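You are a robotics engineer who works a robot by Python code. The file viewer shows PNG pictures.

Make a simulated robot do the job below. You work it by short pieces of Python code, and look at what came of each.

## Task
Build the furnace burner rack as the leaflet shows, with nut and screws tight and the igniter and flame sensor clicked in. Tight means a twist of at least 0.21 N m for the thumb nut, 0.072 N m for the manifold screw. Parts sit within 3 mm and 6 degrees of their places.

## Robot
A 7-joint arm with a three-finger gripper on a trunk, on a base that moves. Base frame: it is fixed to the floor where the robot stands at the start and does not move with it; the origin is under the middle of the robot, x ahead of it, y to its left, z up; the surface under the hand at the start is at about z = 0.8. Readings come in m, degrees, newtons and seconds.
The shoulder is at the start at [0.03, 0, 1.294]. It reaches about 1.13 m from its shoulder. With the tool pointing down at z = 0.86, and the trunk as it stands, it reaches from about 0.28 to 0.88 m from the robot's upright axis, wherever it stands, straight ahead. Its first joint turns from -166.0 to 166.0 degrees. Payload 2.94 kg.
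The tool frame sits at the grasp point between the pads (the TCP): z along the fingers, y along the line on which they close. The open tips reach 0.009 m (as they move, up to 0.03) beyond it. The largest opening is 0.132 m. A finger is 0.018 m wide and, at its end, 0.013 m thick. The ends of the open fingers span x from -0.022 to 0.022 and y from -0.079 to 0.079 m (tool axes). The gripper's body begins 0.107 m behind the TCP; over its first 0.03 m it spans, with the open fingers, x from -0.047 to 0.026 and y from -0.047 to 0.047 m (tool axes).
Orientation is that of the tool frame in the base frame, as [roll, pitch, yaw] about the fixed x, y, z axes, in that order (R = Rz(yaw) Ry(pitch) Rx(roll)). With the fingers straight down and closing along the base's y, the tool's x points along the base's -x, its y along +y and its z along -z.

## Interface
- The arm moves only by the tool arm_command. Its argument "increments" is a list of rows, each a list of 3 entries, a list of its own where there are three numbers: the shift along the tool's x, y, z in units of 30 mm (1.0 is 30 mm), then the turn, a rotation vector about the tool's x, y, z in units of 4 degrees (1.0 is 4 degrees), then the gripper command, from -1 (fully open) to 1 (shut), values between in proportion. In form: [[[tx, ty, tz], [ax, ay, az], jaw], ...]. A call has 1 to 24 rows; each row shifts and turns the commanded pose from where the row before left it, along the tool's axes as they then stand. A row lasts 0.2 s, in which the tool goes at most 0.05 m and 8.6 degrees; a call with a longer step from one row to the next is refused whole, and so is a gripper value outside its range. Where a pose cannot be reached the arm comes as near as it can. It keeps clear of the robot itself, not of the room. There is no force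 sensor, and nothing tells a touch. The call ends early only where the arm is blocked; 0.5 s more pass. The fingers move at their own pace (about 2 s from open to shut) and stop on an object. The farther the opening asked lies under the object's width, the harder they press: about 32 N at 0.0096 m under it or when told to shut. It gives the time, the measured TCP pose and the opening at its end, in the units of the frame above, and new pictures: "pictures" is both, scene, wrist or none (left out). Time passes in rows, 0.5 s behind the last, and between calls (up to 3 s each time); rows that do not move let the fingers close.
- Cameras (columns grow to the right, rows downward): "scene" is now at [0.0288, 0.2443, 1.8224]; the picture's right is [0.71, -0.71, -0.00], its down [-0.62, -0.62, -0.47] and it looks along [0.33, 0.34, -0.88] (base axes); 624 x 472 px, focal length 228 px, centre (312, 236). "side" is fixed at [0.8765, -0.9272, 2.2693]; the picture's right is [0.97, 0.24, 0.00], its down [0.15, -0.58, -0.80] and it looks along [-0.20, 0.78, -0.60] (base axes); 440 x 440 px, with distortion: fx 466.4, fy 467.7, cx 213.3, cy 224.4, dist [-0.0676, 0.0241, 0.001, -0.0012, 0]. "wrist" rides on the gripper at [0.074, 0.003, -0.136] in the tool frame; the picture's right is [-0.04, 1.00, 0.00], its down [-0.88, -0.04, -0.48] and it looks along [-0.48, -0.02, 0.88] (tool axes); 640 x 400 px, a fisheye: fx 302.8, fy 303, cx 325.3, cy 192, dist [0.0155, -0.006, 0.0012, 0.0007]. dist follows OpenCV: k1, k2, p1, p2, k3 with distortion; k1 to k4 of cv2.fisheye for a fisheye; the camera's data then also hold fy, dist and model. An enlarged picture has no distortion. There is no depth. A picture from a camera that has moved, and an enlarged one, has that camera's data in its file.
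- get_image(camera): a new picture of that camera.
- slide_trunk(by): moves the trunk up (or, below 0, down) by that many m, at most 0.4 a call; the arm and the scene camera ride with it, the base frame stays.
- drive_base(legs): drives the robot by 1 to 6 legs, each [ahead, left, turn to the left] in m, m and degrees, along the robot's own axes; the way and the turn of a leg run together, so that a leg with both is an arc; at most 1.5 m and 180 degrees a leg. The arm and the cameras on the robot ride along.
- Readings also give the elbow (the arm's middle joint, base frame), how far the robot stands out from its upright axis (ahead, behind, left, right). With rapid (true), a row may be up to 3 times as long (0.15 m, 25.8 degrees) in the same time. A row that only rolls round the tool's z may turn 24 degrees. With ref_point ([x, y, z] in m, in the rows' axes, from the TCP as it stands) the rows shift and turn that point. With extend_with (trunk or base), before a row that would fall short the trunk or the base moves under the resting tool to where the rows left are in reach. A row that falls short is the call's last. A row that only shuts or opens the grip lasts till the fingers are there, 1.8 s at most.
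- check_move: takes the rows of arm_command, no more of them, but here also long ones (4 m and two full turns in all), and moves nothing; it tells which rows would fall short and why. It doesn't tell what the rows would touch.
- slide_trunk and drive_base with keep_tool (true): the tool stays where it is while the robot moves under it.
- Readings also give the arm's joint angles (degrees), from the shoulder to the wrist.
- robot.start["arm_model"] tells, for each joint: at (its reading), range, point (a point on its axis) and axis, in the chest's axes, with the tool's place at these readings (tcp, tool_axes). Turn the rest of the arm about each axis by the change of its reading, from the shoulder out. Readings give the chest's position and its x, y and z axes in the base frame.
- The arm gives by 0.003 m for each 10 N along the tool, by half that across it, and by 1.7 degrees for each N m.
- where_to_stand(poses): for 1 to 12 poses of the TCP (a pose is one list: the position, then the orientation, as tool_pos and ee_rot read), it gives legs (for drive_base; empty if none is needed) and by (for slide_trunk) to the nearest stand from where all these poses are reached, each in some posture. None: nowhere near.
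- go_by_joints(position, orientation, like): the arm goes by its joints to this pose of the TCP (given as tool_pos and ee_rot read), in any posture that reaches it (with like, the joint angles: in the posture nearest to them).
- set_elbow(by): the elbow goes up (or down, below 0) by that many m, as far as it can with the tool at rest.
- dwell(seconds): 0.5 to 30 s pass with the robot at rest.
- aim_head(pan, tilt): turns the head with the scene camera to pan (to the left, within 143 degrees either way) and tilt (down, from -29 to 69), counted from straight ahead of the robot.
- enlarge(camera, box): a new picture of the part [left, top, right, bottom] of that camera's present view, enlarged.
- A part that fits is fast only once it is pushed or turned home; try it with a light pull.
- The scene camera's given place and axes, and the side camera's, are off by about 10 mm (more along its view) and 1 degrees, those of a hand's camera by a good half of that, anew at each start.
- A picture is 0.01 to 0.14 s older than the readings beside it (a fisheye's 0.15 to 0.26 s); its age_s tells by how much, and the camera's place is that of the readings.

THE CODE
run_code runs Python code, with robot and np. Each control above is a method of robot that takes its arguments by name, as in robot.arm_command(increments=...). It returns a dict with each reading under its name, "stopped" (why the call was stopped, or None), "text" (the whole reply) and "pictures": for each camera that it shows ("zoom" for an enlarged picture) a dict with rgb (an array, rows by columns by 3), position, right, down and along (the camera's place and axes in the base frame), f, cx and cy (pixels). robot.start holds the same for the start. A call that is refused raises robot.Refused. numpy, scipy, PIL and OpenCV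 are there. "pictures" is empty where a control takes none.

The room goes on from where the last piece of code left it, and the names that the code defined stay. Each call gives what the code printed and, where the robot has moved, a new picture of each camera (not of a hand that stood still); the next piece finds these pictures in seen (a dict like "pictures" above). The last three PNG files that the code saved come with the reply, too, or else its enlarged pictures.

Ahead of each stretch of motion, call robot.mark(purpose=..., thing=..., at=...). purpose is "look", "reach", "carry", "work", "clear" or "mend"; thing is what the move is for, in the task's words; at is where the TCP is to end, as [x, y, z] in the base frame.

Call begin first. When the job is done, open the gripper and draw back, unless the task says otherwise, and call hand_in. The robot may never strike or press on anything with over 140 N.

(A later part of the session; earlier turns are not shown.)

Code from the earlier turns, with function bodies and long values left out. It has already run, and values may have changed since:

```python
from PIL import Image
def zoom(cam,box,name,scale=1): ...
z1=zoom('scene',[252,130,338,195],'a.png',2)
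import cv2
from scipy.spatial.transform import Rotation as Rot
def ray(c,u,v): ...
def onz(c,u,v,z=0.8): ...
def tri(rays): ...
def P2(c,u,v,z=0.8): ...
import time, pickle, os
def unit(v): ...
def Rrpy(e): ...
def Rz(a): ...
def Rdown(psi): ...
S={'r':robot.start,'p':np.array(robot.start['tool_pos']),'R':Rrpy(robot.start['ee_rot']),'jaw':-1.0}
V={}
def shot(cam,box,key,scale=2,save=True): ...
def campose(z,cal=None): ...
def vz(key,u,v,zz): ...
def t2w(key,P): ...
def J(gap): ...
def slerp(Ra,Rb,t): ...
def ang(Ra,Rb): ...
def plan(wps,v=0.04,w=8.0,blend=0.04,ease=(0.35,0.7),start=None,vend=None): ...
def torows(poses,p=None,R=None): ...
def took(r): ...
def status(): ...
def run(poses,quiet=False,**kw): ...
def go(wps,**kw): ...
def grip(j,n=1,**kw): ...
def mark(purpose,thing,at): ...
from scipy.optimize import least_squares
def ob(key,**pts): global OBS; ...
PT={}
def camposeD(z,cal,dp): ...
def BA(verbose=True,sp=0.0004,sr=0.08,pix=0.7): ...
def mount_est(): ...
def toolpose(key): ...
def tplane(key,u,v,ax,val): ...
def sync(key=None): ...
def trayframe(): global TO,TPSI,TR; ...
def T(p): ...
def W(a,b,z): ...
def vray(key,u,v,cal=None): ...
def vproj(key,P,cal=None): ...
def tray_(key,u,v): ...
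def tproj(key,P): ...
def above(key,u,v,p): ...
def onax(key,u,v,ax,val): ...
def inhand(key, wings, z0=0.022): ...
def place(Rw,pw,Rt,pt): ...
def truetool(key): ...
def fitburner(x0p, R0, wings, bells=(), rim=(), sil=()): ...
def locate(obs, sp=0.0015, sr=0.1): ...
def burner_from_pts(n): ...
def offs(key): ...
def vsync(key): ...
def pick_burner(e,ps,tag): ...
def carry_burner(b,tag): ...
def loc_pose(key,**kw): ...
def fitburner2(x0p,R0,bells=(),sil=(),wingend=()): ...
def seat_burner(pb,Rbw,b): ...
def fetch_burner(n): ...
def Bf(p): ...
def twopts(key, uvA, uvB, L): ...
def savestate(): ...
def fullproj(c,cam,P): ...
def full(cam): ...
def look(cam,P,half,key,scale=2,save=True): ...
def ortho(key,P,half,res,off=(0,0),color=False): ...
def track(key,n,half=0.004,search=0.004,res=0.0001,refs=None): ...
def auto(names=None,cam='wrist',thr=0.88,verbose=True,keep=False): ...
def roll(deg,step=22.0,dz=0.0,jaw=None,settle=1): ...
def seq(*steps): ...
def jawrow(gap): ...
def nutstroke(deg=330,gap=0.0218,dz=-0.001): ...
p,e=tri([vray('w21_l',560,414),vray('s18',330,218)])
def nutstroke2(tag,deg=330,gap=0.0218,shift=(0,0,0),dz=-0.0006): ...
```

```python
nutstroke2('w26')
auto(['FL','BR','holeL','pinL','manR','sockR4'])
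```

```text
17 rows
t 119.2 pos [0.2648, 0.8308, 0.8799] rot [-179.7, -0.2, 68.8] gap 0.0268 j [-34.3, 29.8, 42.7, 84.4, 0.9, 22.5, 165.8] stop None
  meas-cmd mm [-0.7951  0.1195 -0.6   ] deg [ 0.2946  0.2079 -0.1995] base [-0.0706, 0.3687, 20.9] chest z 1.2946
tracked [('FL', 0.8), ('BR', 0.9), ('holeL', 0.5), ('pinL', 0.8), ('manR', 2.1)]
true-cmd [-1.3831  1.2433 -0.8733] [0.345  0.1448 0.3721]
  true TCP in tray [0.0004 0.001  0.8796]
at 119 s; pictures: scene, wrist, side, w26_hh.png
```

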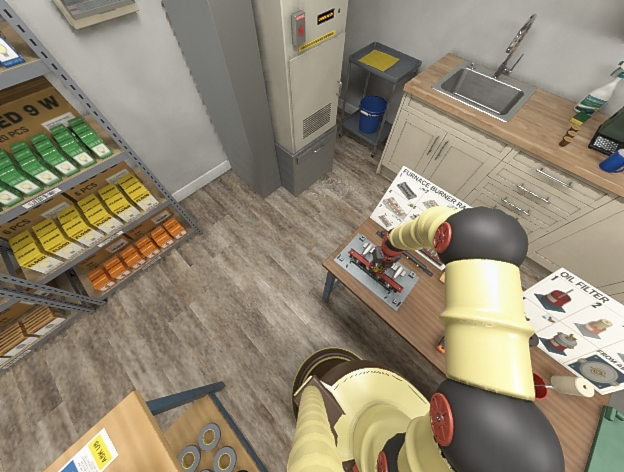

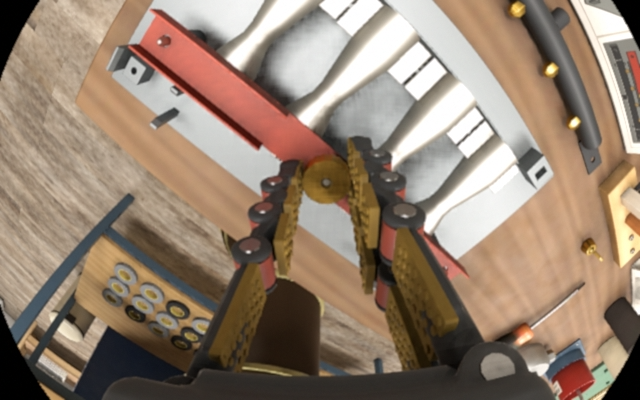

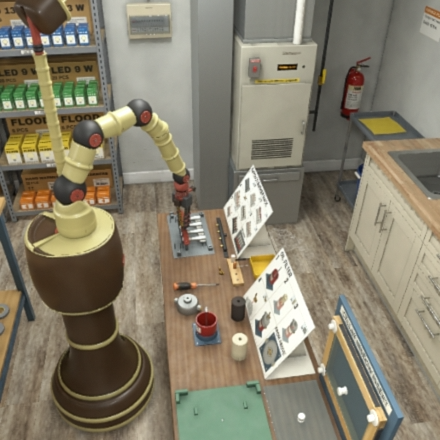

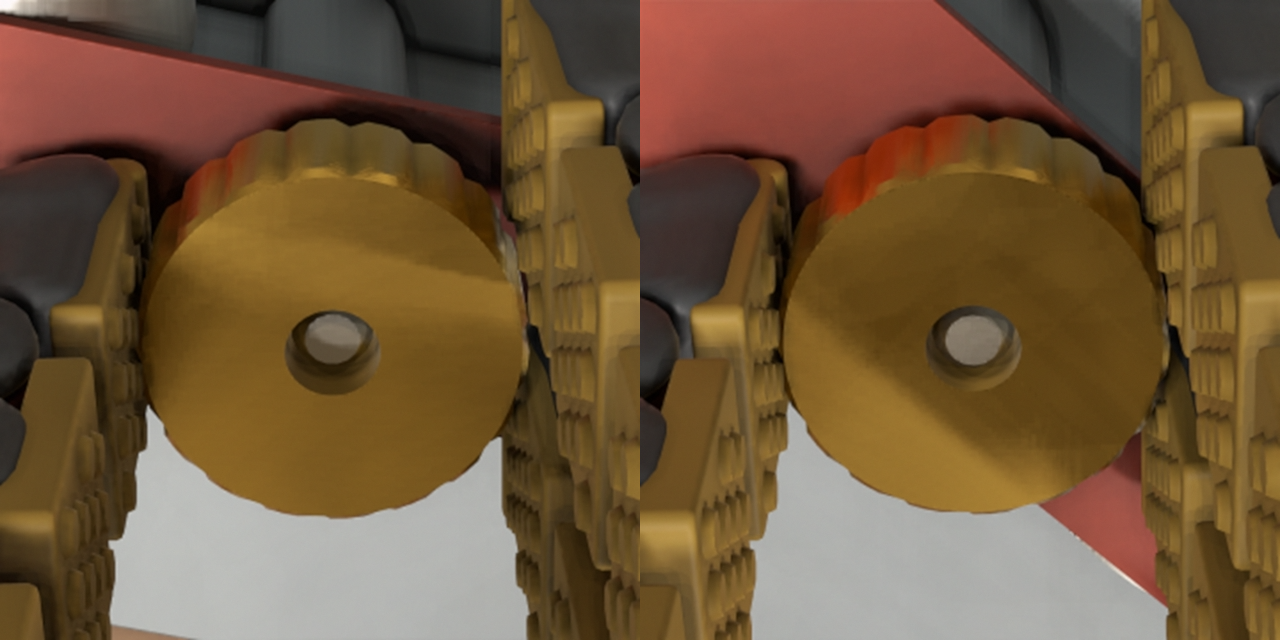

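```python
nutstroke2('w27',shift=TR@np.array([0,-0.0003,-0.001]))
auto(['FL','BR','holeL','pinL','manR','sockR4'])
```

```text
17 rows
t 128.2 pos [0.2642, 0.8299, 0.8791] rot [179.9, 0.0, 69.2] gap 0.0268 j [-34.4, 30.2, 42.3, 84.6, 0.2, 22.6, 166.1] stop None
  meas-cmd mm [-1.5219 -0.5086 -0.4   ] deg [-0.0357 -0.0934  0.2   ] base [-0.0706, 0.3687, 20.9] chest z 1.2931
tracked [('FL', 0.9), ('BR', 0.8), ('holeL', 0.5), ('pinL', 0.7), ('manR', 1.7)]
true-cmd [-1.7966  0.7194 -0.411 ] [0.1009 0.0005 0.5391]
  true TCP in tray [-0.0002  0.0004  0.8791]
at 128 s; pictures: scene, wrist, side, w27_hh.png
```

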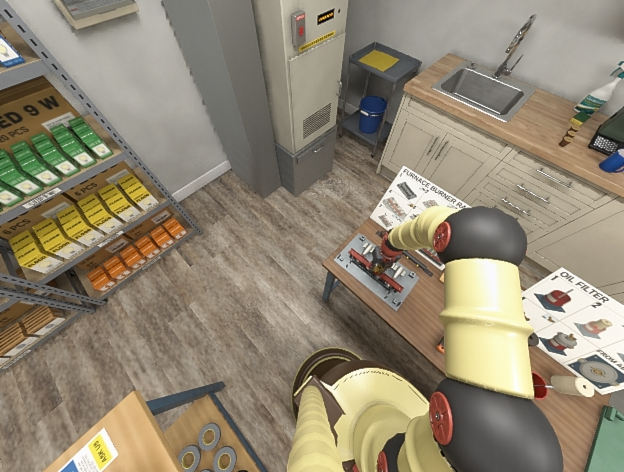

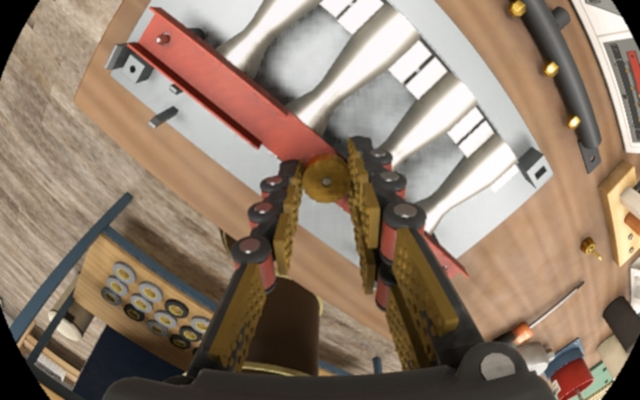

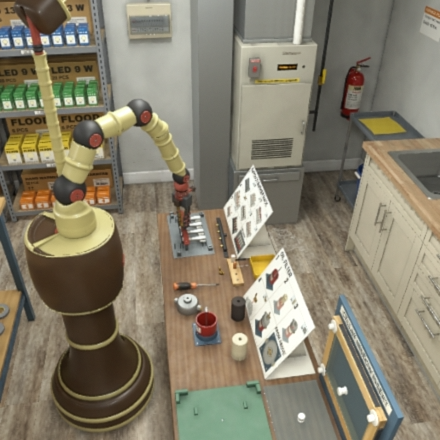

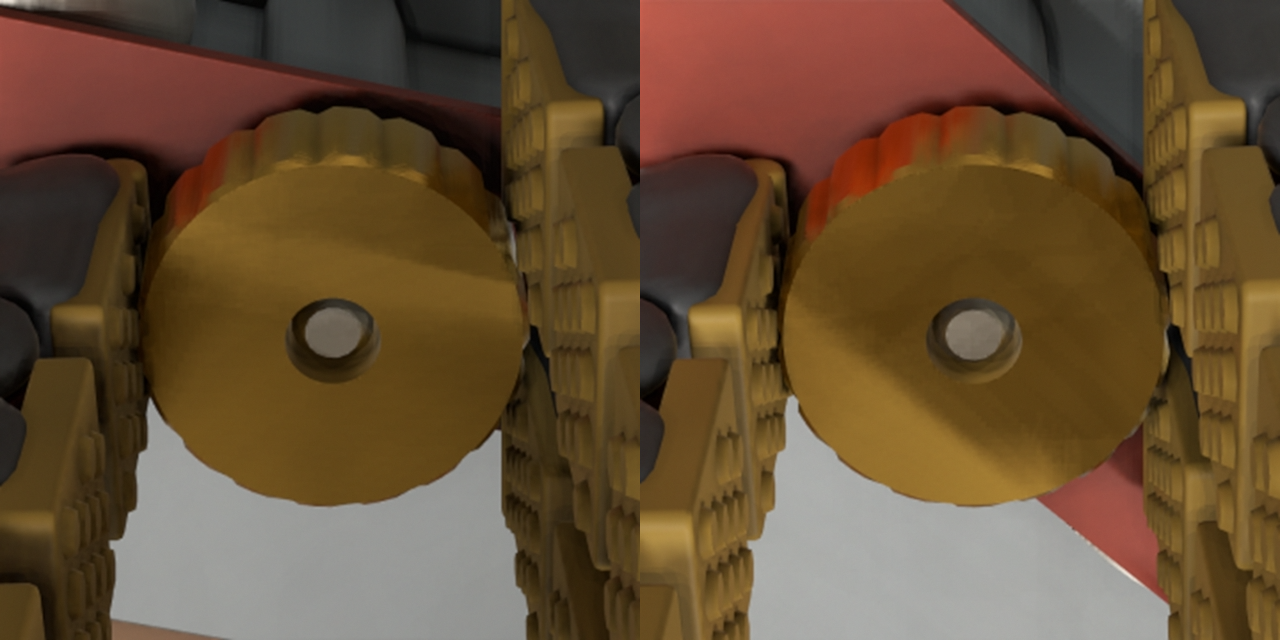

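```python
def yawshots(tag):
    for k,b in dict(a=[110,10,230,130],b=[470,100,590,220],c=[330,0,450,120]).items(): shot('wrist',b,tag+k,save=False)
def relmotion(t0,t1,keys='abc',z=0.82):
    # hand rotation between two nearby poses from image flow, in the fixed camera geometry of t0
    A=[];B=[]
    for k in keys:
        g0=cv2.cvtColor(V[t0+k]['rgb'],cv2.COLOR_RGB2GRAY);g1=cv2.cvtColor(V[t1+k]['rgb'],cv2.COLOR_RGB2GRAY)
        p=cv2.goodFeaturesToTrack(cv2.GaussianBlur(g0,(0,0),1.2),40,0.08,12);q,st,_=cv2.calcOpticalFlowPyrLK(g0,g1,p,None,winSize=(25,25),maxLevel=3)
        s=V[t0+k]['scale']
        for a,b,ok in zip(p[:,0],q[:,0],st[:,0]):
            if ok: A.append(vz(t0+k,*((a+.5)*s-.5),z));B.append(vray(t0+k,*((b+.5)*s-.5))[1])
    A=np.array(A);B=np.array(B);o=vray(t0+keys[0],0,0)[0];tp=truetool(t0+keys[0])[0]
    def f(x):
        R=Rot.from_rotvec(x[3:]).as_matrix();o2=tp+R@(o-tp)+x[:3]
        return np.r_[(np.cross(B@R.T,A-o2)/0.00005).ravel(),x[3:5]/0.002]
    s=least_squares(f,np.zeros(6),x_scale=1e-3,loss='soft_l1');print('moved mm',s.x[:3]*1e3,'deg',np.degrees(s.x[3:]),len(A),np.median(np.abs(s.fun)));return s.x
yawshots('y0')
run(seq(lambda:jawrow(0.034)*3))
yawshots('y1');relmotion('y0','y1');shot('wrist',[305,160,345,200],'w28_h',scale=1)
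```

```text
3 rows
t 130.0 pos [0.2645, 0.8304, 0.8803] rot [179.9, 0.0, 69.1] gap 0.034 j [-34.3, 30.3, 42.2, 84.5, 0.1, 22.7, 166.1] stop None
  meas-cmd mm [-1.2219 -0.0086  0.8   ] deg [-0.0358 -0.0934  0.1   ] base [-0.0706, 0.3687, 20.9] chest z 1.2931
moved mm [ 1.2282 -0.0984  0.1644] deg [-0.0643  0.1643 -0.3984] 99 0.7188608294392274
at 130 s; pictures: scene, wrist, side, w28_h.png
```

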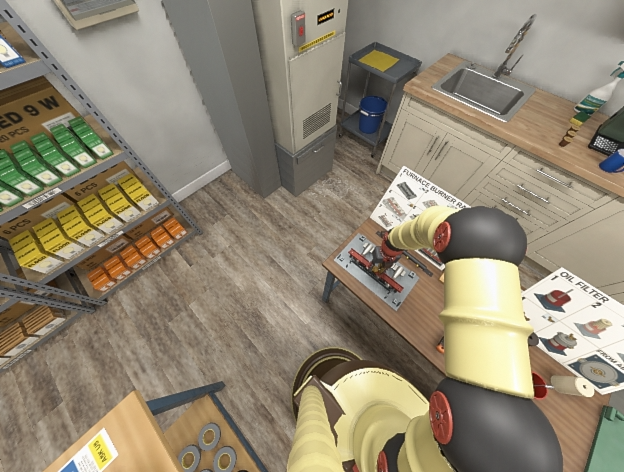

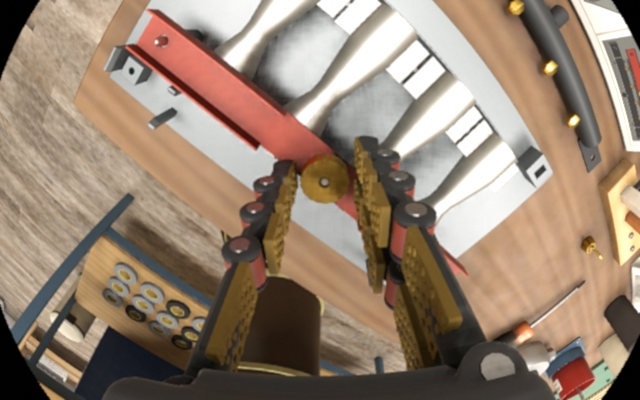

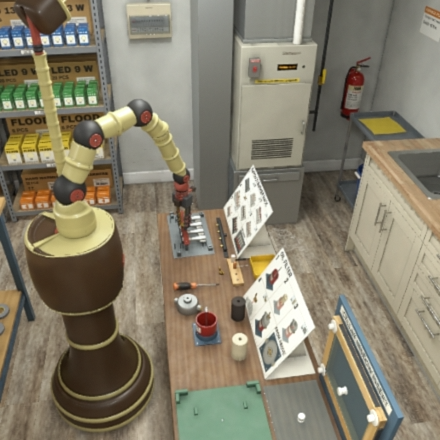

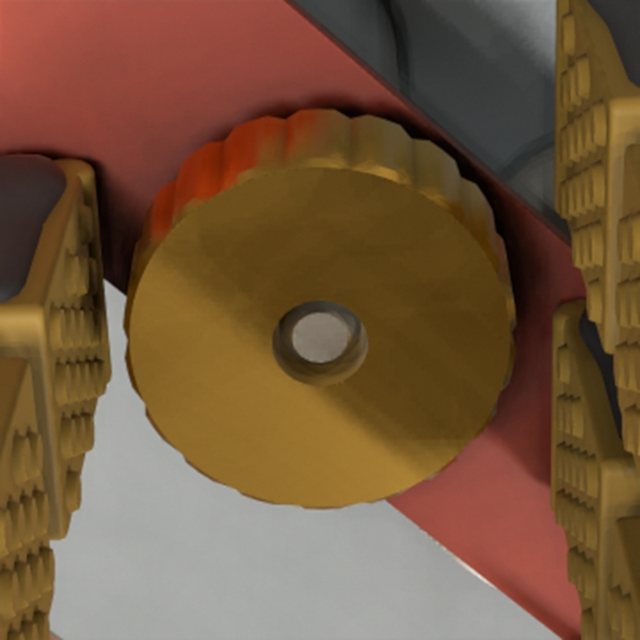

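```python
run(seq(lambda:[(S['p']+[-0.0007,-0.0002,0],S['R'],S['jaw'])],lambda:roll(-70,step=23.5,settle=1),lambda:jawrow(0.016)*2),quiet=True)
shot('wrist',[305,160,345,200],'w29_h0',scale=1,save=False)
run(seq(lambda:roll(70,step=12,settle=2)))
shot('wrist',[305,160,345,200],'w29_h1',scale=1,save=False)
yawshots('y0')
mark('clear','thumb nut',S['p']+[0,0,0.05])
run(seq(lambda:jawrow(0.036)*2))
yawshots('y1');relmotion('y0','y1');shot('wrist',[305,160,345,200],'w29_h2',scale=1,save=False)
Image.fromarray(np.vstack([np.hstack([V['w29_h0']['rgb'],V['w29_h1']['rgb']]),np.hstack([V['w28_h']['rgb'],V['w29_h2']['rgb']])])).save('hh.png')
```

```text
9 rows
t 134.5 pos [0.2639, 0.8312, 0.8773] rot [179.9, -0.3, 69.5] gap 0.0268 j [-34.4, 30.0, 42.5, 84.7, 0.1, 22.1, 166.0] stop None
  meas-cmd mm [-1.1219  0.9914 -2.2   ] deg [ 0.2451 -0.1998  0.4997] base [-0.0706, 0.3687, 20.9] chest z 1.2931
2 rows
t 135.6 pos [0.2634, 0.8287, 0.8795] rot [179.9, -0.2, 68.9] gap 0.0358 j [-34.4, 30.0, 42.5, 84.8, -0.1, 22.2, 166.7] stop None
  meas-cmd mm [-1.6219 -1.5086 -0.    ] deg [ 0.1507 -0.1652 -0.1002] base [-0.0706, 0.3686, 20.9] chest z 1.2931
moved mm [-0.4324 -2.4574  0.3906] deg [-0.0318  0.1281 -0.7827] 99 1.2344222351190481
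at 136 s; pictures: scene, wrist, side, hh.png
```

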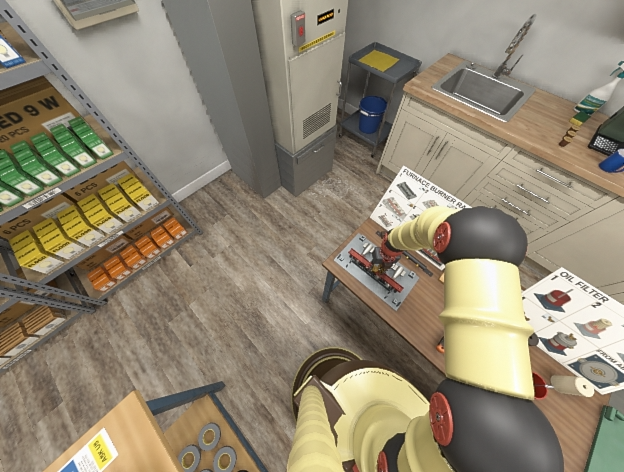

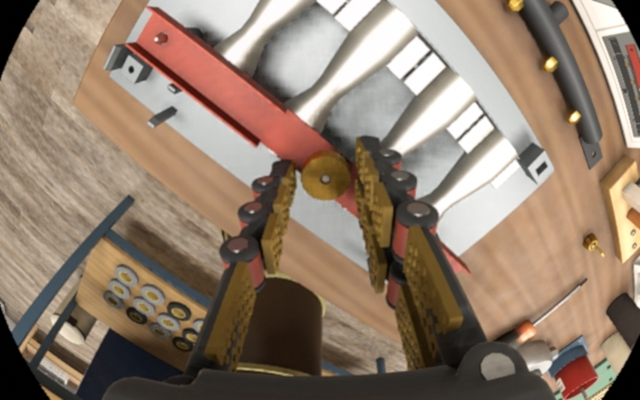

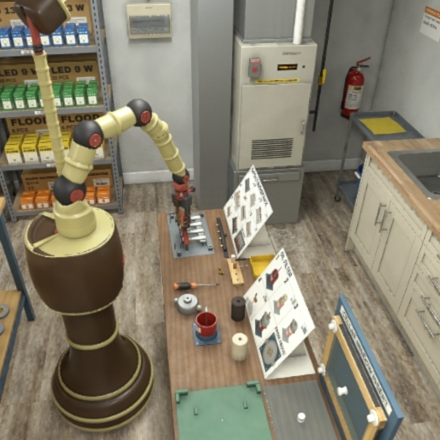

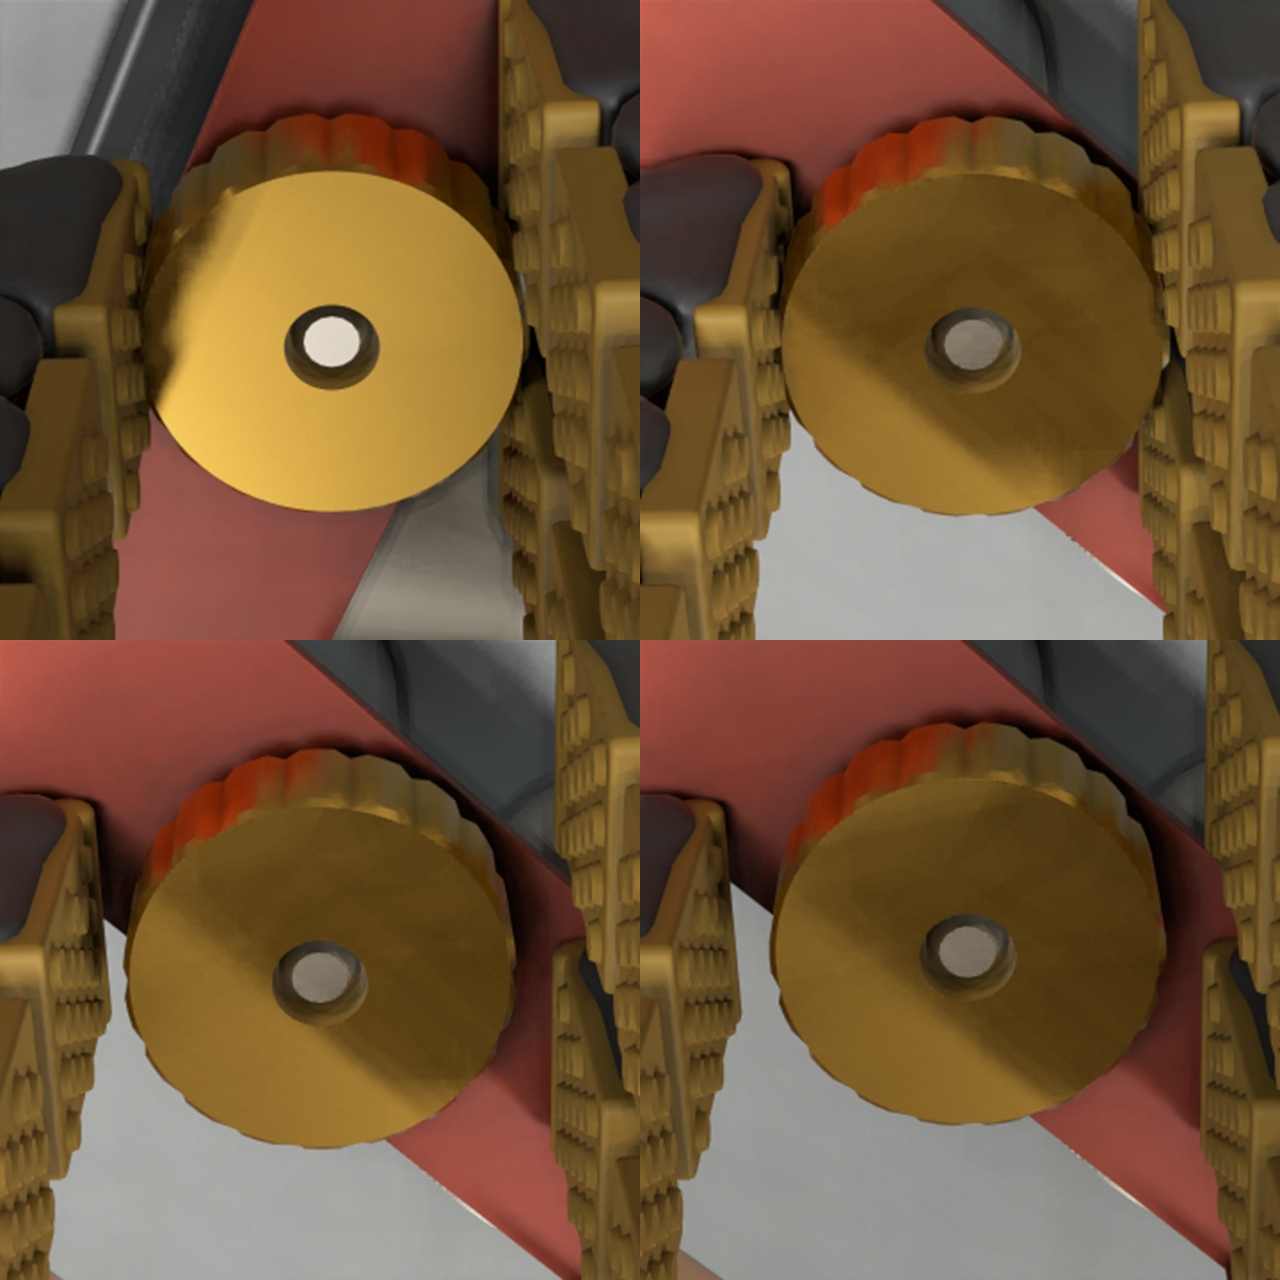

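```python
print(S['r']['finger_gap'])
shot('wrist',[210,150,310,280],'w30_th');shot('scene',[355,250,400,285],'s30')
shot('side',[170,195,205,250],'d30')
```

```text
0.0358
at 136 s; pictures: w30_th.png, s30.png, d30.png
```

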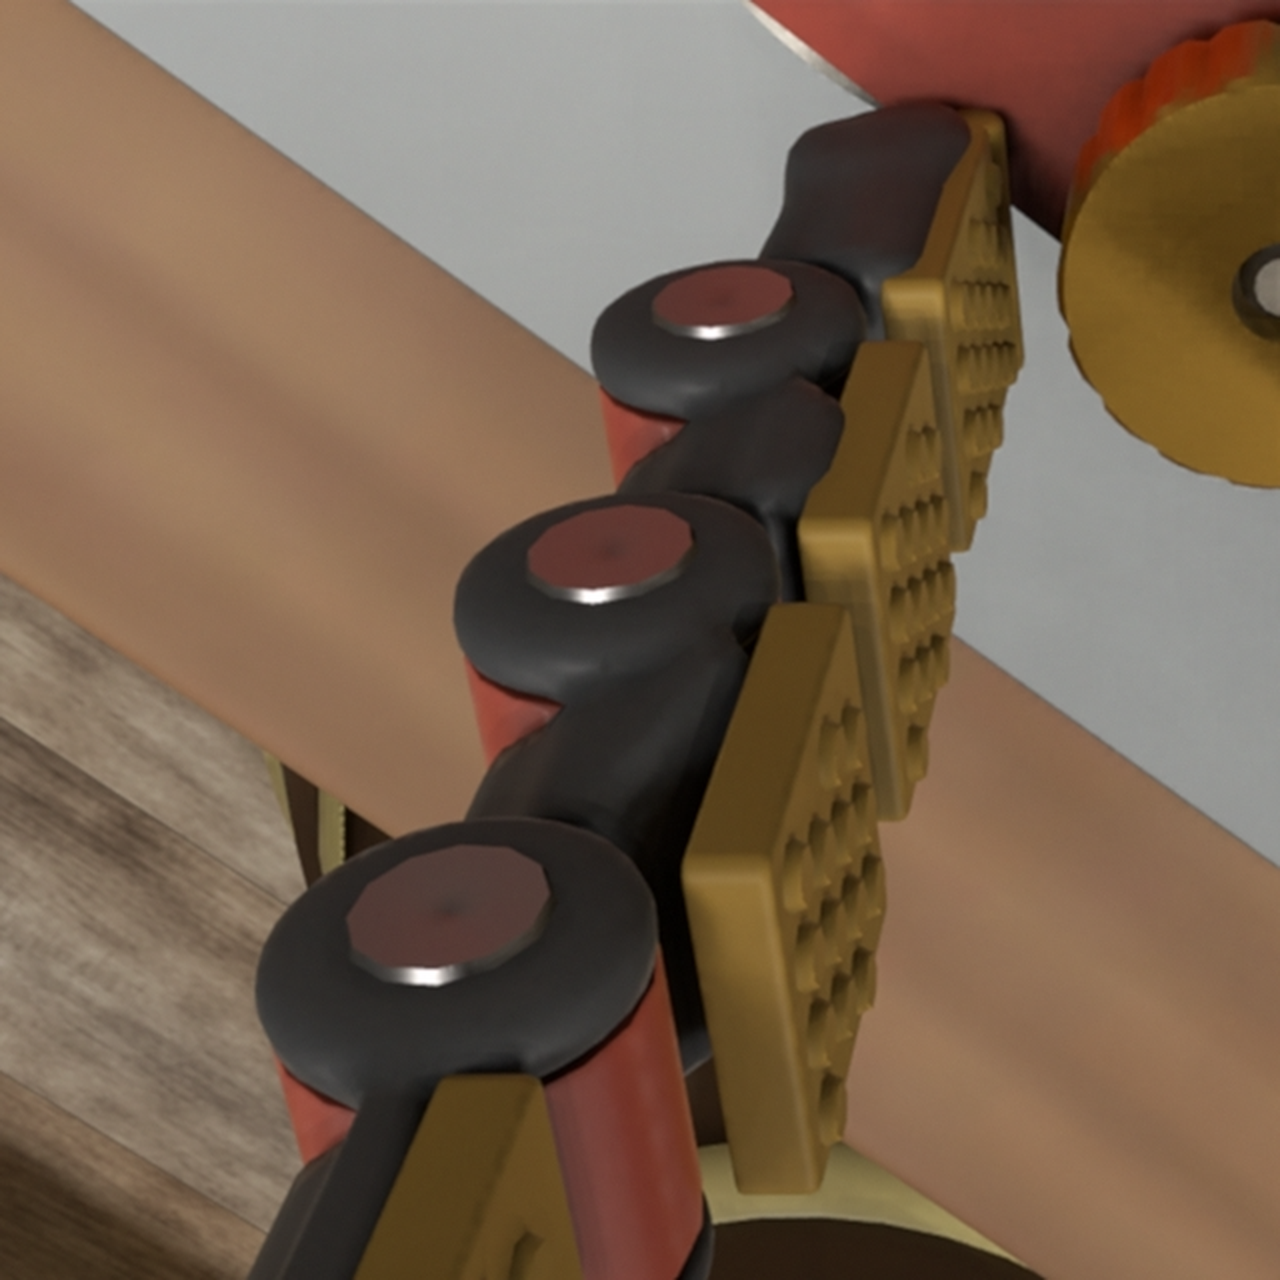

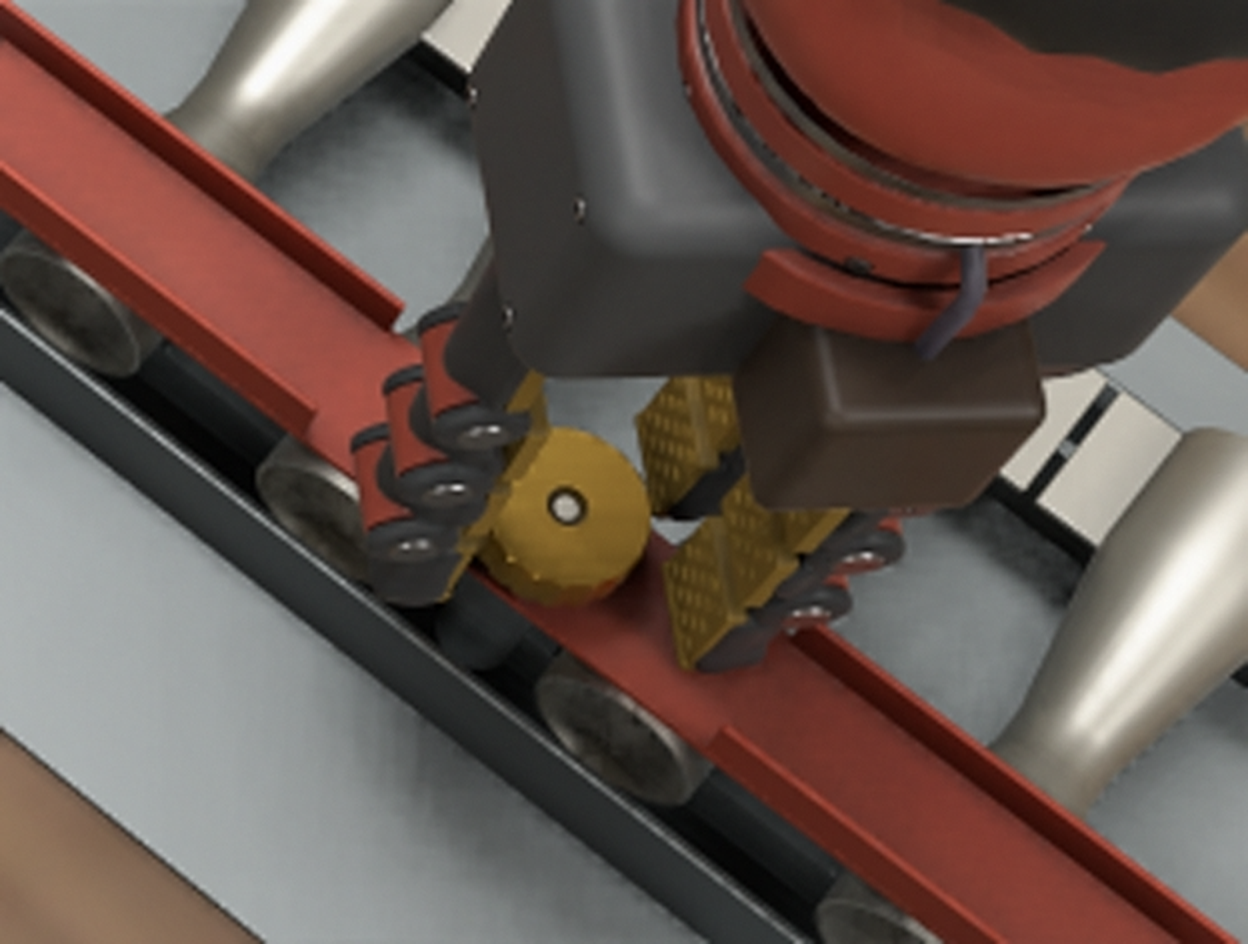

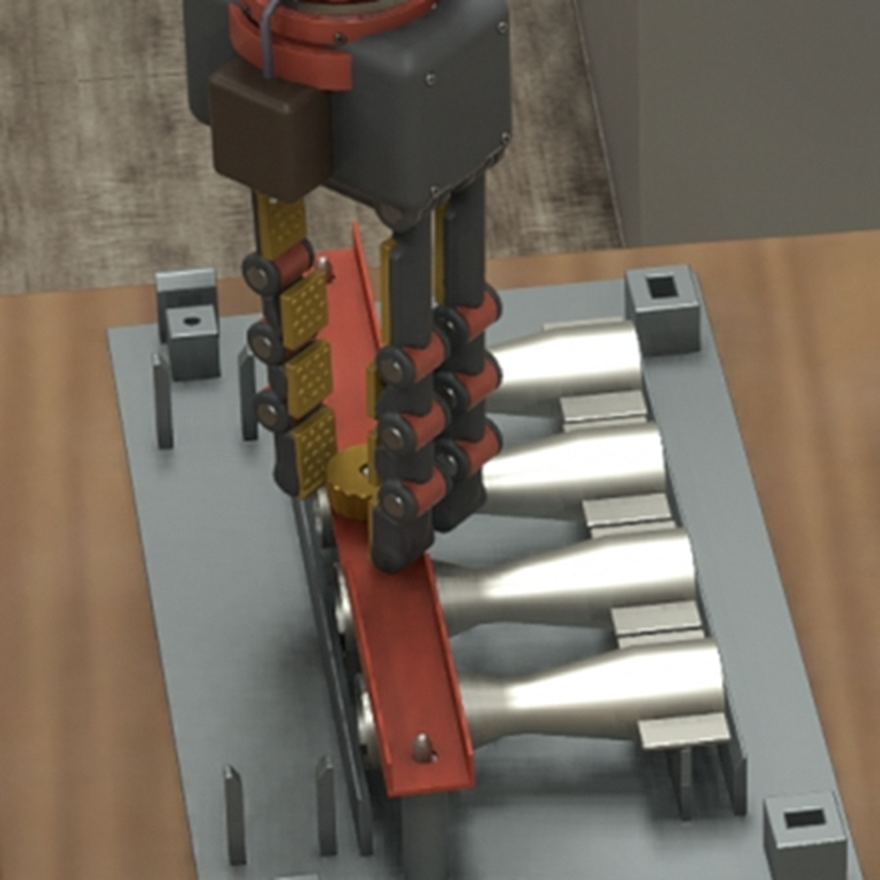

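```python
for n,uv,x in [('lip',(1004,118),.009),('tip back',(790,155),.008),('pad1 top',(944,282),.009),('k1 c',(722,299),.0112),('k1 out',(591,348),.009),('k1 in',(868,320),.009),('k2 c',(611,550),.0112),('k2 out',(454,605),.009),('pad2 top',(870,522),.009),('k3 c',(449,909),.0112),('k3 out',(256,985),.009),('pad3 top',(768,865),.009)]:
    print(n,tplane('w30_th',*uv,0,x))
dM=unit((PT['manL']-PT['manR'])*[1,1,0]);nM=np.array([dM[1],-dM[0],0]);cM=(PT['manL']+PT['manR'])/2
def Mf(p): q=p-cM;return np.array([q@nM,q@dM,p[2]])
print(np.linalg.norm(PT['manL']-PT['manR']),np.degrees(np.arctan2(nM[1],nM[0])),T(cM))
# pipe: tangent rays
rs=[('w16_c',(122,445)),('w16_c',(455,1275)),('w16_c',(375,490)),('w16_c',(600,1150)),('w18_l',(420,145)),('w18_l',(140,415)),('w18_l',(570,240)),('w18_l',(390,365)),('w4_sockR',(300,598)),('w4_sockR',(900,644)),('w7_leaf',(600,18)),('w7_leaf',(600,145))]
def f(x):
    c=cM+nM*x[0];c[2]=x[1];E=[]
    for k,uv in rs:
        o,d=vray(k,*uv);E.append(abs((c-o)@unit(np.cross(d,dM)))-x[2])
    return np.array(E)*1e3
s=least_squares(f,[0,0.807,0.01],loss='soft_l1',f_scale=0.2);print(s.x,s.fun);ZP=s.x[1]
print('orifice',Mf(vz('w16_c',440,727,ZP)),Mf(vz('w16_c',480,824,ZP)),Mf(vz('w16_c',540,775,ZP)))
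print('orifice2',Mf(vz('w16_c',600,1168,ZP)),Mf(vz('w16_c',620,1254,ZP)),Mf(vz('w16_c',680,1210,ZP)))
print('stub',[Mf(vz('s14_tray',*uv,ZP)) for uv in [(897,225),(930,246),(908,208),(942,228)]])
print('tab',[Mf(vz('s14_tray',*uv,PT['manL'][2])) for uv in [(613,24),(583,53),(1222,494),(1194,527)]])
for nm,k,bot,top in [('guide in','w16_a',(913,592),(957,646)),('guide in b','w12_b',(470,280),(439,301)),('endplate','w8_r',(660,591),(808,591)),('front guide','w8_r',(286,435),(397,375)),('frontwall','w8_r',(305,706),(360,718))]:
    p=vz(k,*bot,PT['FL'][2]);print(nm,T(p),T(above(k,*top,p)))
for k,uv in [('w8_r',(808,591)),('w8_r',(820,591)),('w8_r',(762,591))]: print(onax(k,*uv,0,-0.031))
```

```text
lip [ 0.009  -0.0173  0.0288]
tip back [ 0.008  -0.0304  0.0264]
pad1 top [ 0.009  -0.0186  0.0056]
k1 c [ 0.0112 -0.0296 -0.0001]
k1 out [ 0.009  -0.0367 -0.001 ]
k1 in [ 0.009  -0.0222  0.0012]
k2 c [ 0.0112 -0.0301 -0.0255]
k2 out [ 0.009  -0.0375 -0.0262]
pad2 top [ 0.009  -0.0194 -0.02  ]
k3 c [ 0.0112 -0.0308 -0.0508]
k3 out [ 0.009  -0.0381 -0.0522]
pad3 top [ 0.009  -0.02   -0.0459]
0.2962017707235558 21.628623490538985 [ 0.1894 -0.0517  0.7992]
[-0.0003  0.8079  0.0107] [-0.1483 -0.075   0.1888 -0.0367  0.0452 -0.6063  1.3521 -1.913   0.5282  0.0329 -0.112   0.1374]
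orifice [-0.0119 -0.0894  0.8079] [-0.0127 -0.0784  0.8079] [-0.0224 -0.0842  0.8079]
orifice2 [-0.0128 -0.0342  0.8079] [-0.0113 -0.0217  0.8079] [-0.0222 -0.0284  0.8079]
stub [array([0.0125, 0.0077, 0.8079]), array([ 0.0144, -0.0085,  0.8079]), array([0.023 , 0.0091, 0.8079]), array([ 0.0256, -0.0072,  0.8079])]
tab [array([0.0101, 0.1612, 0.7992]), array([-0.0122,  0.1613,  0.7992]), array([ 0.0112, -0.1618,  0.7992]), array([-0.01  , -0.1614,  0.7992])]
guide in [-0.0257 -0.1098  0.7981] [-0.0258 -0.1098  0.833 ]
guide in b [-0.0254 -0.1043  0.7981] [-0.0255 -0.1044  0.8326]
endplate [-0.032   0.1628  0.7981] [-0.0322  0.1628  0.8286]
front guide [-0.0535  0.1044  0.7981] [-0.0562  0.1038  0.8342]
frontwall [-0.0184  0.1128  0.7981] [-0.0184  0.1128  0.8187]
[-0.031   0.1902  0.7906]
[-0.031   0.1904  0.7929]
[-0.031   0.1893  0.7817]
at 136 s; pictures: none, as the robot has not moved
```

```python
print(tplane('w20_n',657,152,0,.022),tplane('w20_n',312,332,0,.009))
shot('scene',[385,155,500,240],'s30_leaf',scale=1.5)
V['s0_1']=dict(z1,cam='scene',scale=2,pose_id=0)
Image.fromarray(z1['rgb']).resize((936,708)).save('x.png')
print([T(vz('s14_tray',*uv,0.7968)) for uv in [(690,8),(1240,415)]])
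```

```text
[0.022  0.013  0.0283] [ 0.009  -0.0125  0.0287]
[array([0.2421, 0.087 , 0.7968]), array([ 0.2302, -0.2029,  0.7968])]
at 136 s; pictures: s30_leaf.png, x.png
```

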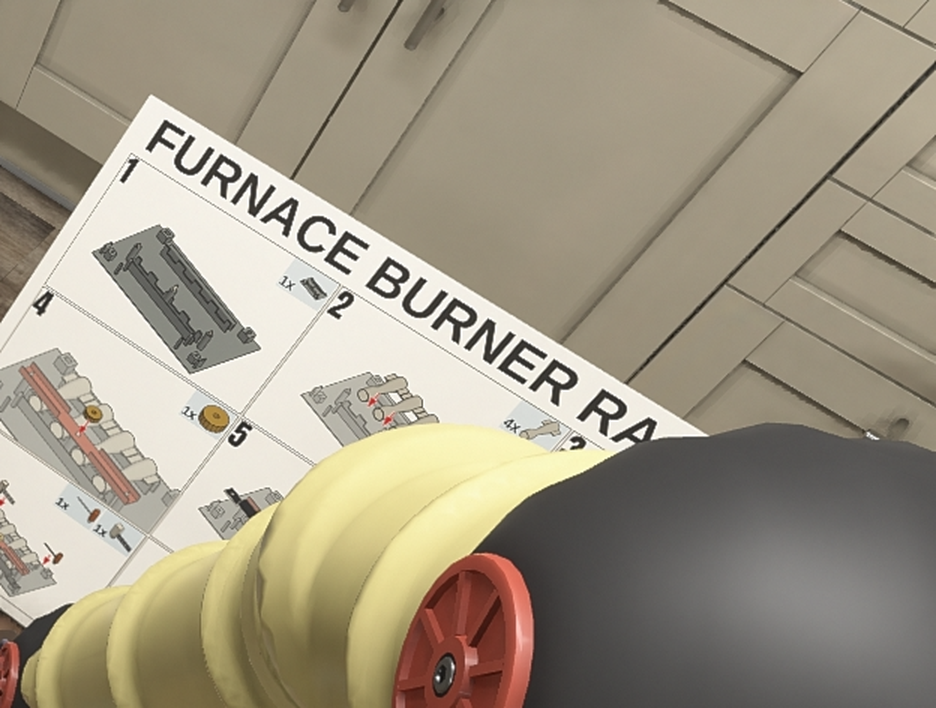

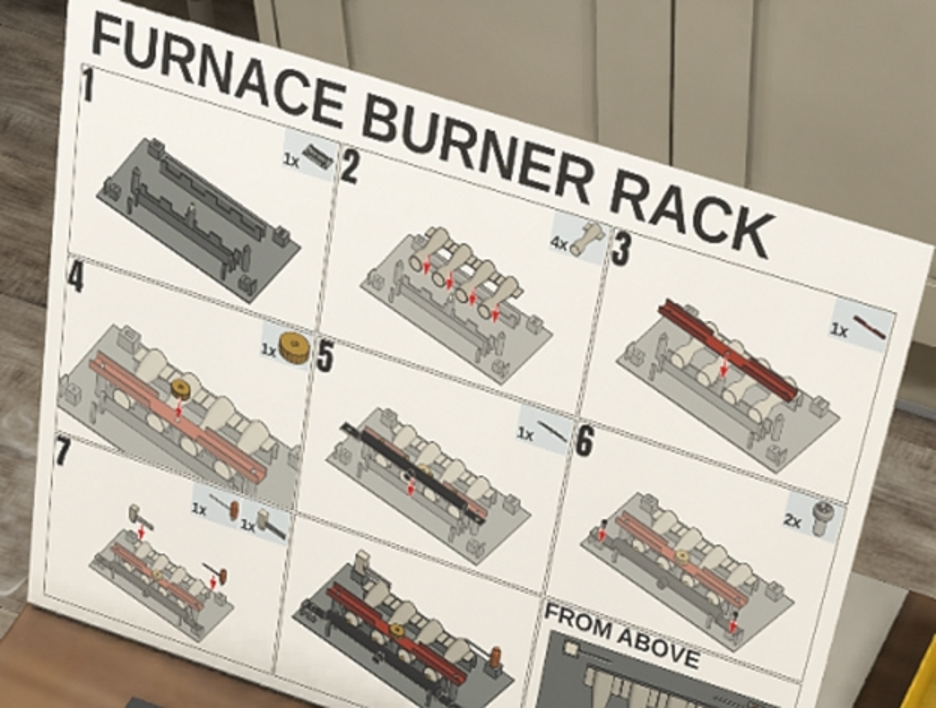

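```python
p,e=tri([vray('s30_leaf',131,154),vray('s0_1',110,86)]);print('leaflet upper corner',T(p),e)
def Rax(ax,deg): return Rot.from_rotvec(unit(ax)*np.radians(deg)).as_matrix()
psM=np.degrees(np.arctan2(nM[1],nM[0]))-90
RM=Rax(dM,12)@Rdown(psM)
cP=cM+nM*(-0.0003)+dM*0.047;cP[2]=ZP
gM=cP-RM[:,2]*0.0222;print(T(gM),RM[:,2])
S['p']=S['p']+[-0.001,-0.0003,0]
p0=S['p'].copy()
P=plan([(np.r_[p0[:2],0.93],None,None),(gM-RM[:,2]*0.085,RM,J(0.033)),(gM-RM[:,2]*0.03,None,None)],v=0.03,blend=0.025)
P+=[P[-1]]*2
print(len(P),robot.check_move(increments=torows(P))['text'])
if T(p)[0]>0.36:
    mark('reach','manifold',gM);run(P)
    shot('wrist',[230,20,420,260],'w31_m');shot('wrist',[270,200,390,370],'w31_b')
    auto()
```

```text
leaflet upper corner [0.3772 0.1721 1.0359] [0.00010807137533195877, 0.00010807137533150852]
[ 0.1965 -0.005   0.8296] [-0.1933 -0.0766 -0.9781]
14 every row is in reach
14 rows
t 139.2 pos [0.4486, 0.9128, 0.8585] rot [-167.9, 0.0, 111.5] gap 0.0332 j [-24.1, 64.8, 20.5, 45.7, 5.7, 59.7, 110.4] stop None
  meas-cmd mm [-1.6861  1.1702 -0.4371] deg [-0.0368  0.093  -0.1286] base [-0.0706, 0.3687, 20.9] chest z 1.2941
tracked [('BR', 1.1), ('sockR4', 0.6), ('manR', 0.5)]
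true-cmd [-0.5598  1.5318 -1.0024] [ 0.0949  0.0252 -0.1212]
  true TCP in tray [ 0.2028 -0.0038  0.8579]
at 139 s; pictures: scene, wrist, side, w31_m.png, w31_b.png
```

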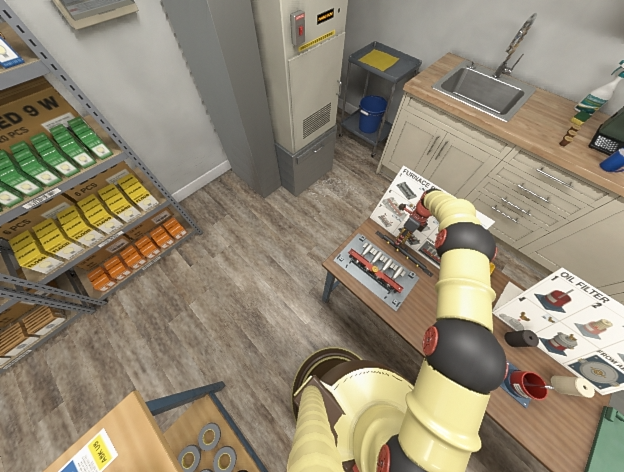

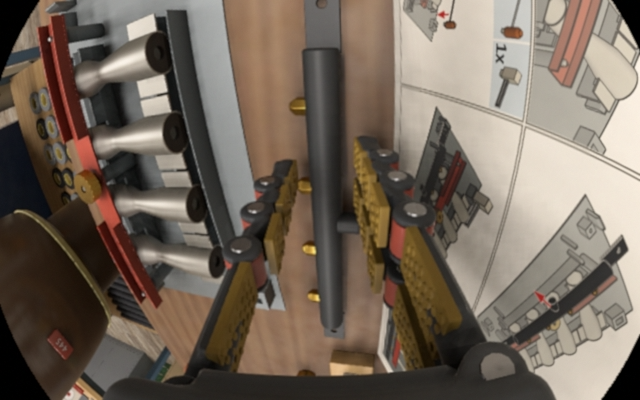

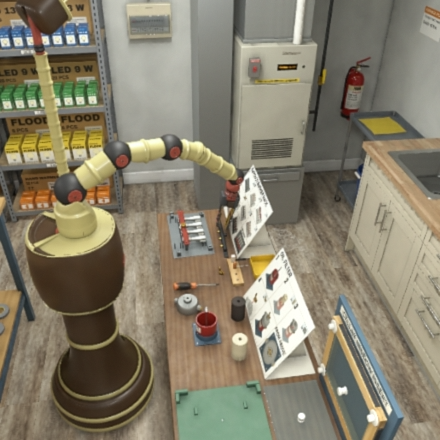

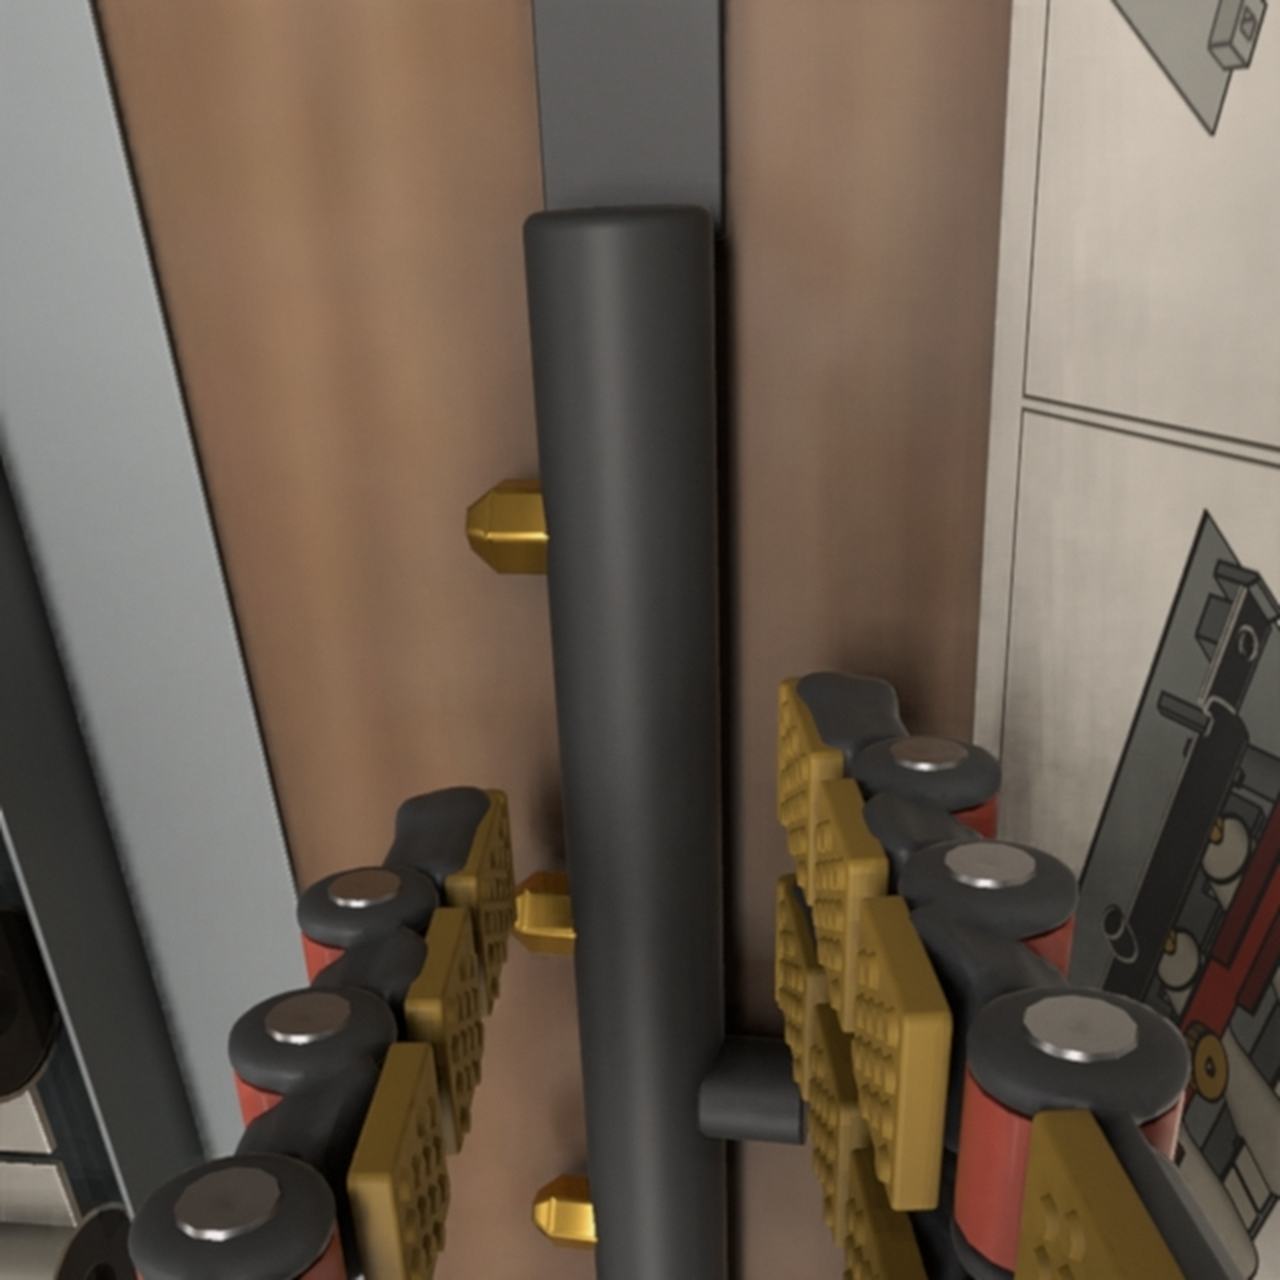

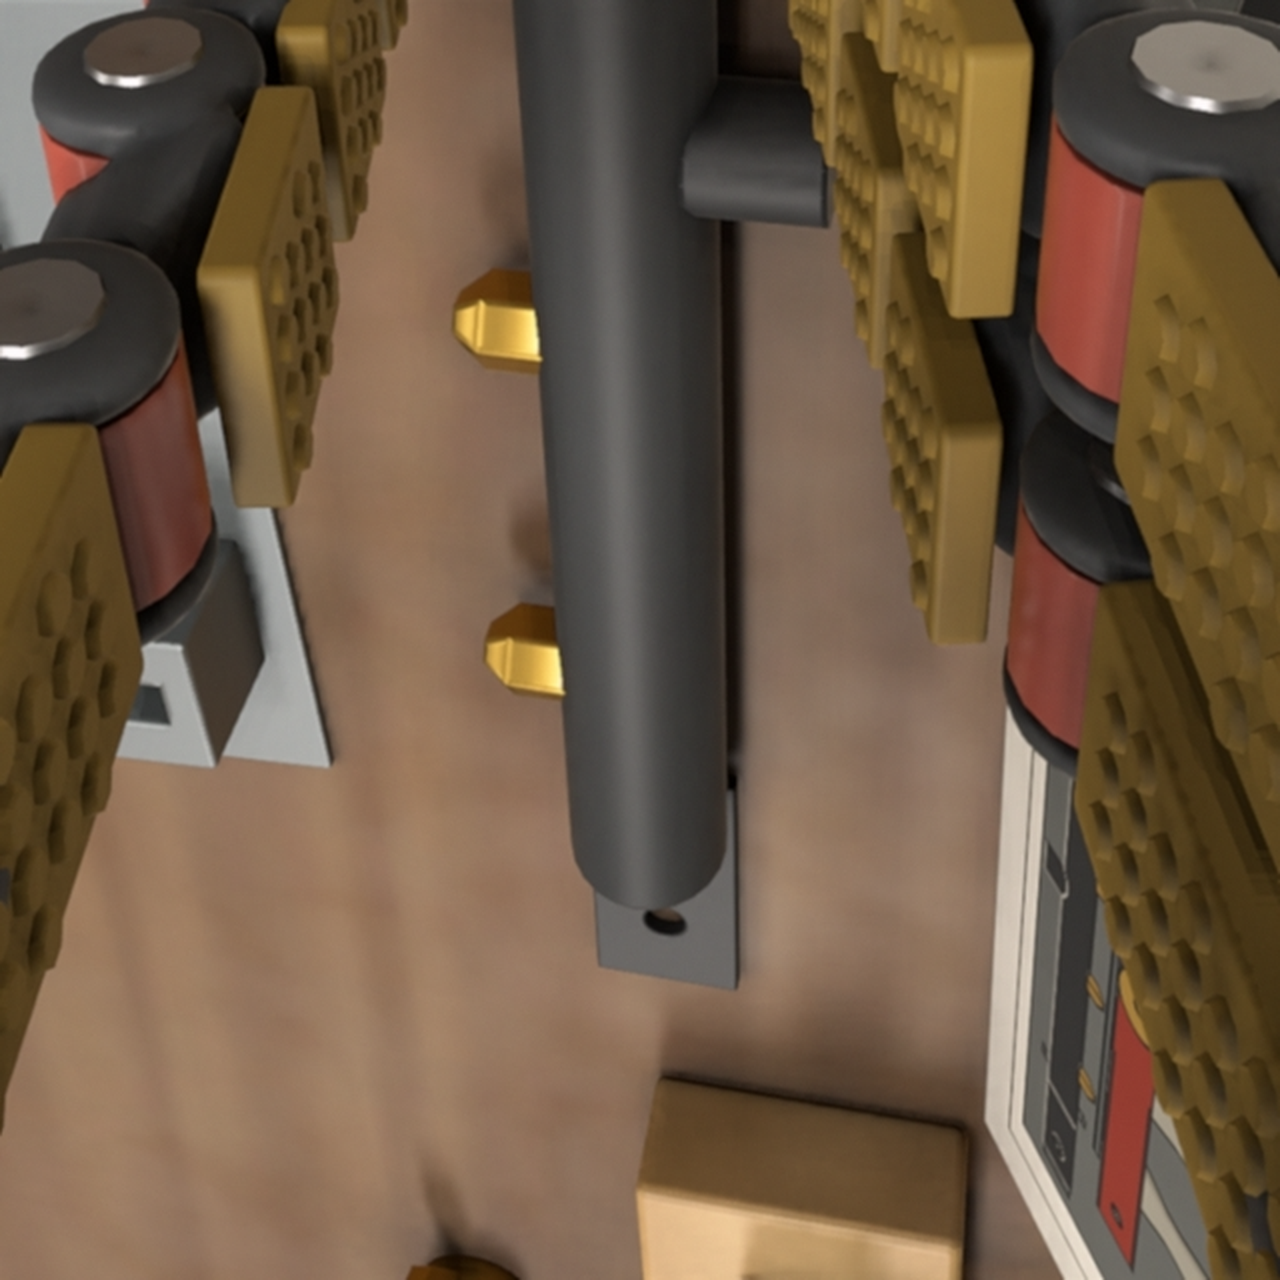

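```python
tp,tR=S['true'];zc=(tR.T@(cP-tp))[2]
print([tplane('w31_m',*uv,2,zc) for uv in [(540,872),(545,953),(530,573),(559,720),(721,720)]])
g=gM-np.array([-0.0005,0.0012,0.0003])
P=plan([(g,RM,J(0.031))],v=0.01)
run(P+[P[-1]]+[(g,RM,J(0.008))]*2)
shot('wrist',[200,0,450,120],'w32_a',scale=1.5);shot('wrist',[270,200,390,370],'w32_b',scale=1.5)
```

```text
[array([-0.0126, -0.0151,  0.0512]), array([-0.0258, -0.0153,  0.0512]), array([ 0.03  , -0.0134,  0.0512]), array([ 0.0101, -0.011 ,  0.0512]), array([0.0093, 0.0109, 0.0512])]
8 rows
t 141.4 pos [0.4474, 0.9097, 0.8331] rot [-168.4, 0.0, 111.3] gap 0.0228 j [-24.3, 66.8, 20.9, 44.9, 5.4, 57.7, 110.8] stop None
  meas-cmd mm [2.4121 1.5692 3.8073] deg [ 0.1464 -0.3723 -0.3286] base [-0.0706, 0.3687, 20.9] chest z 1.2935
at 141 s; pictures: scene, wrist, side, w32_a.png, w32_b.png
```

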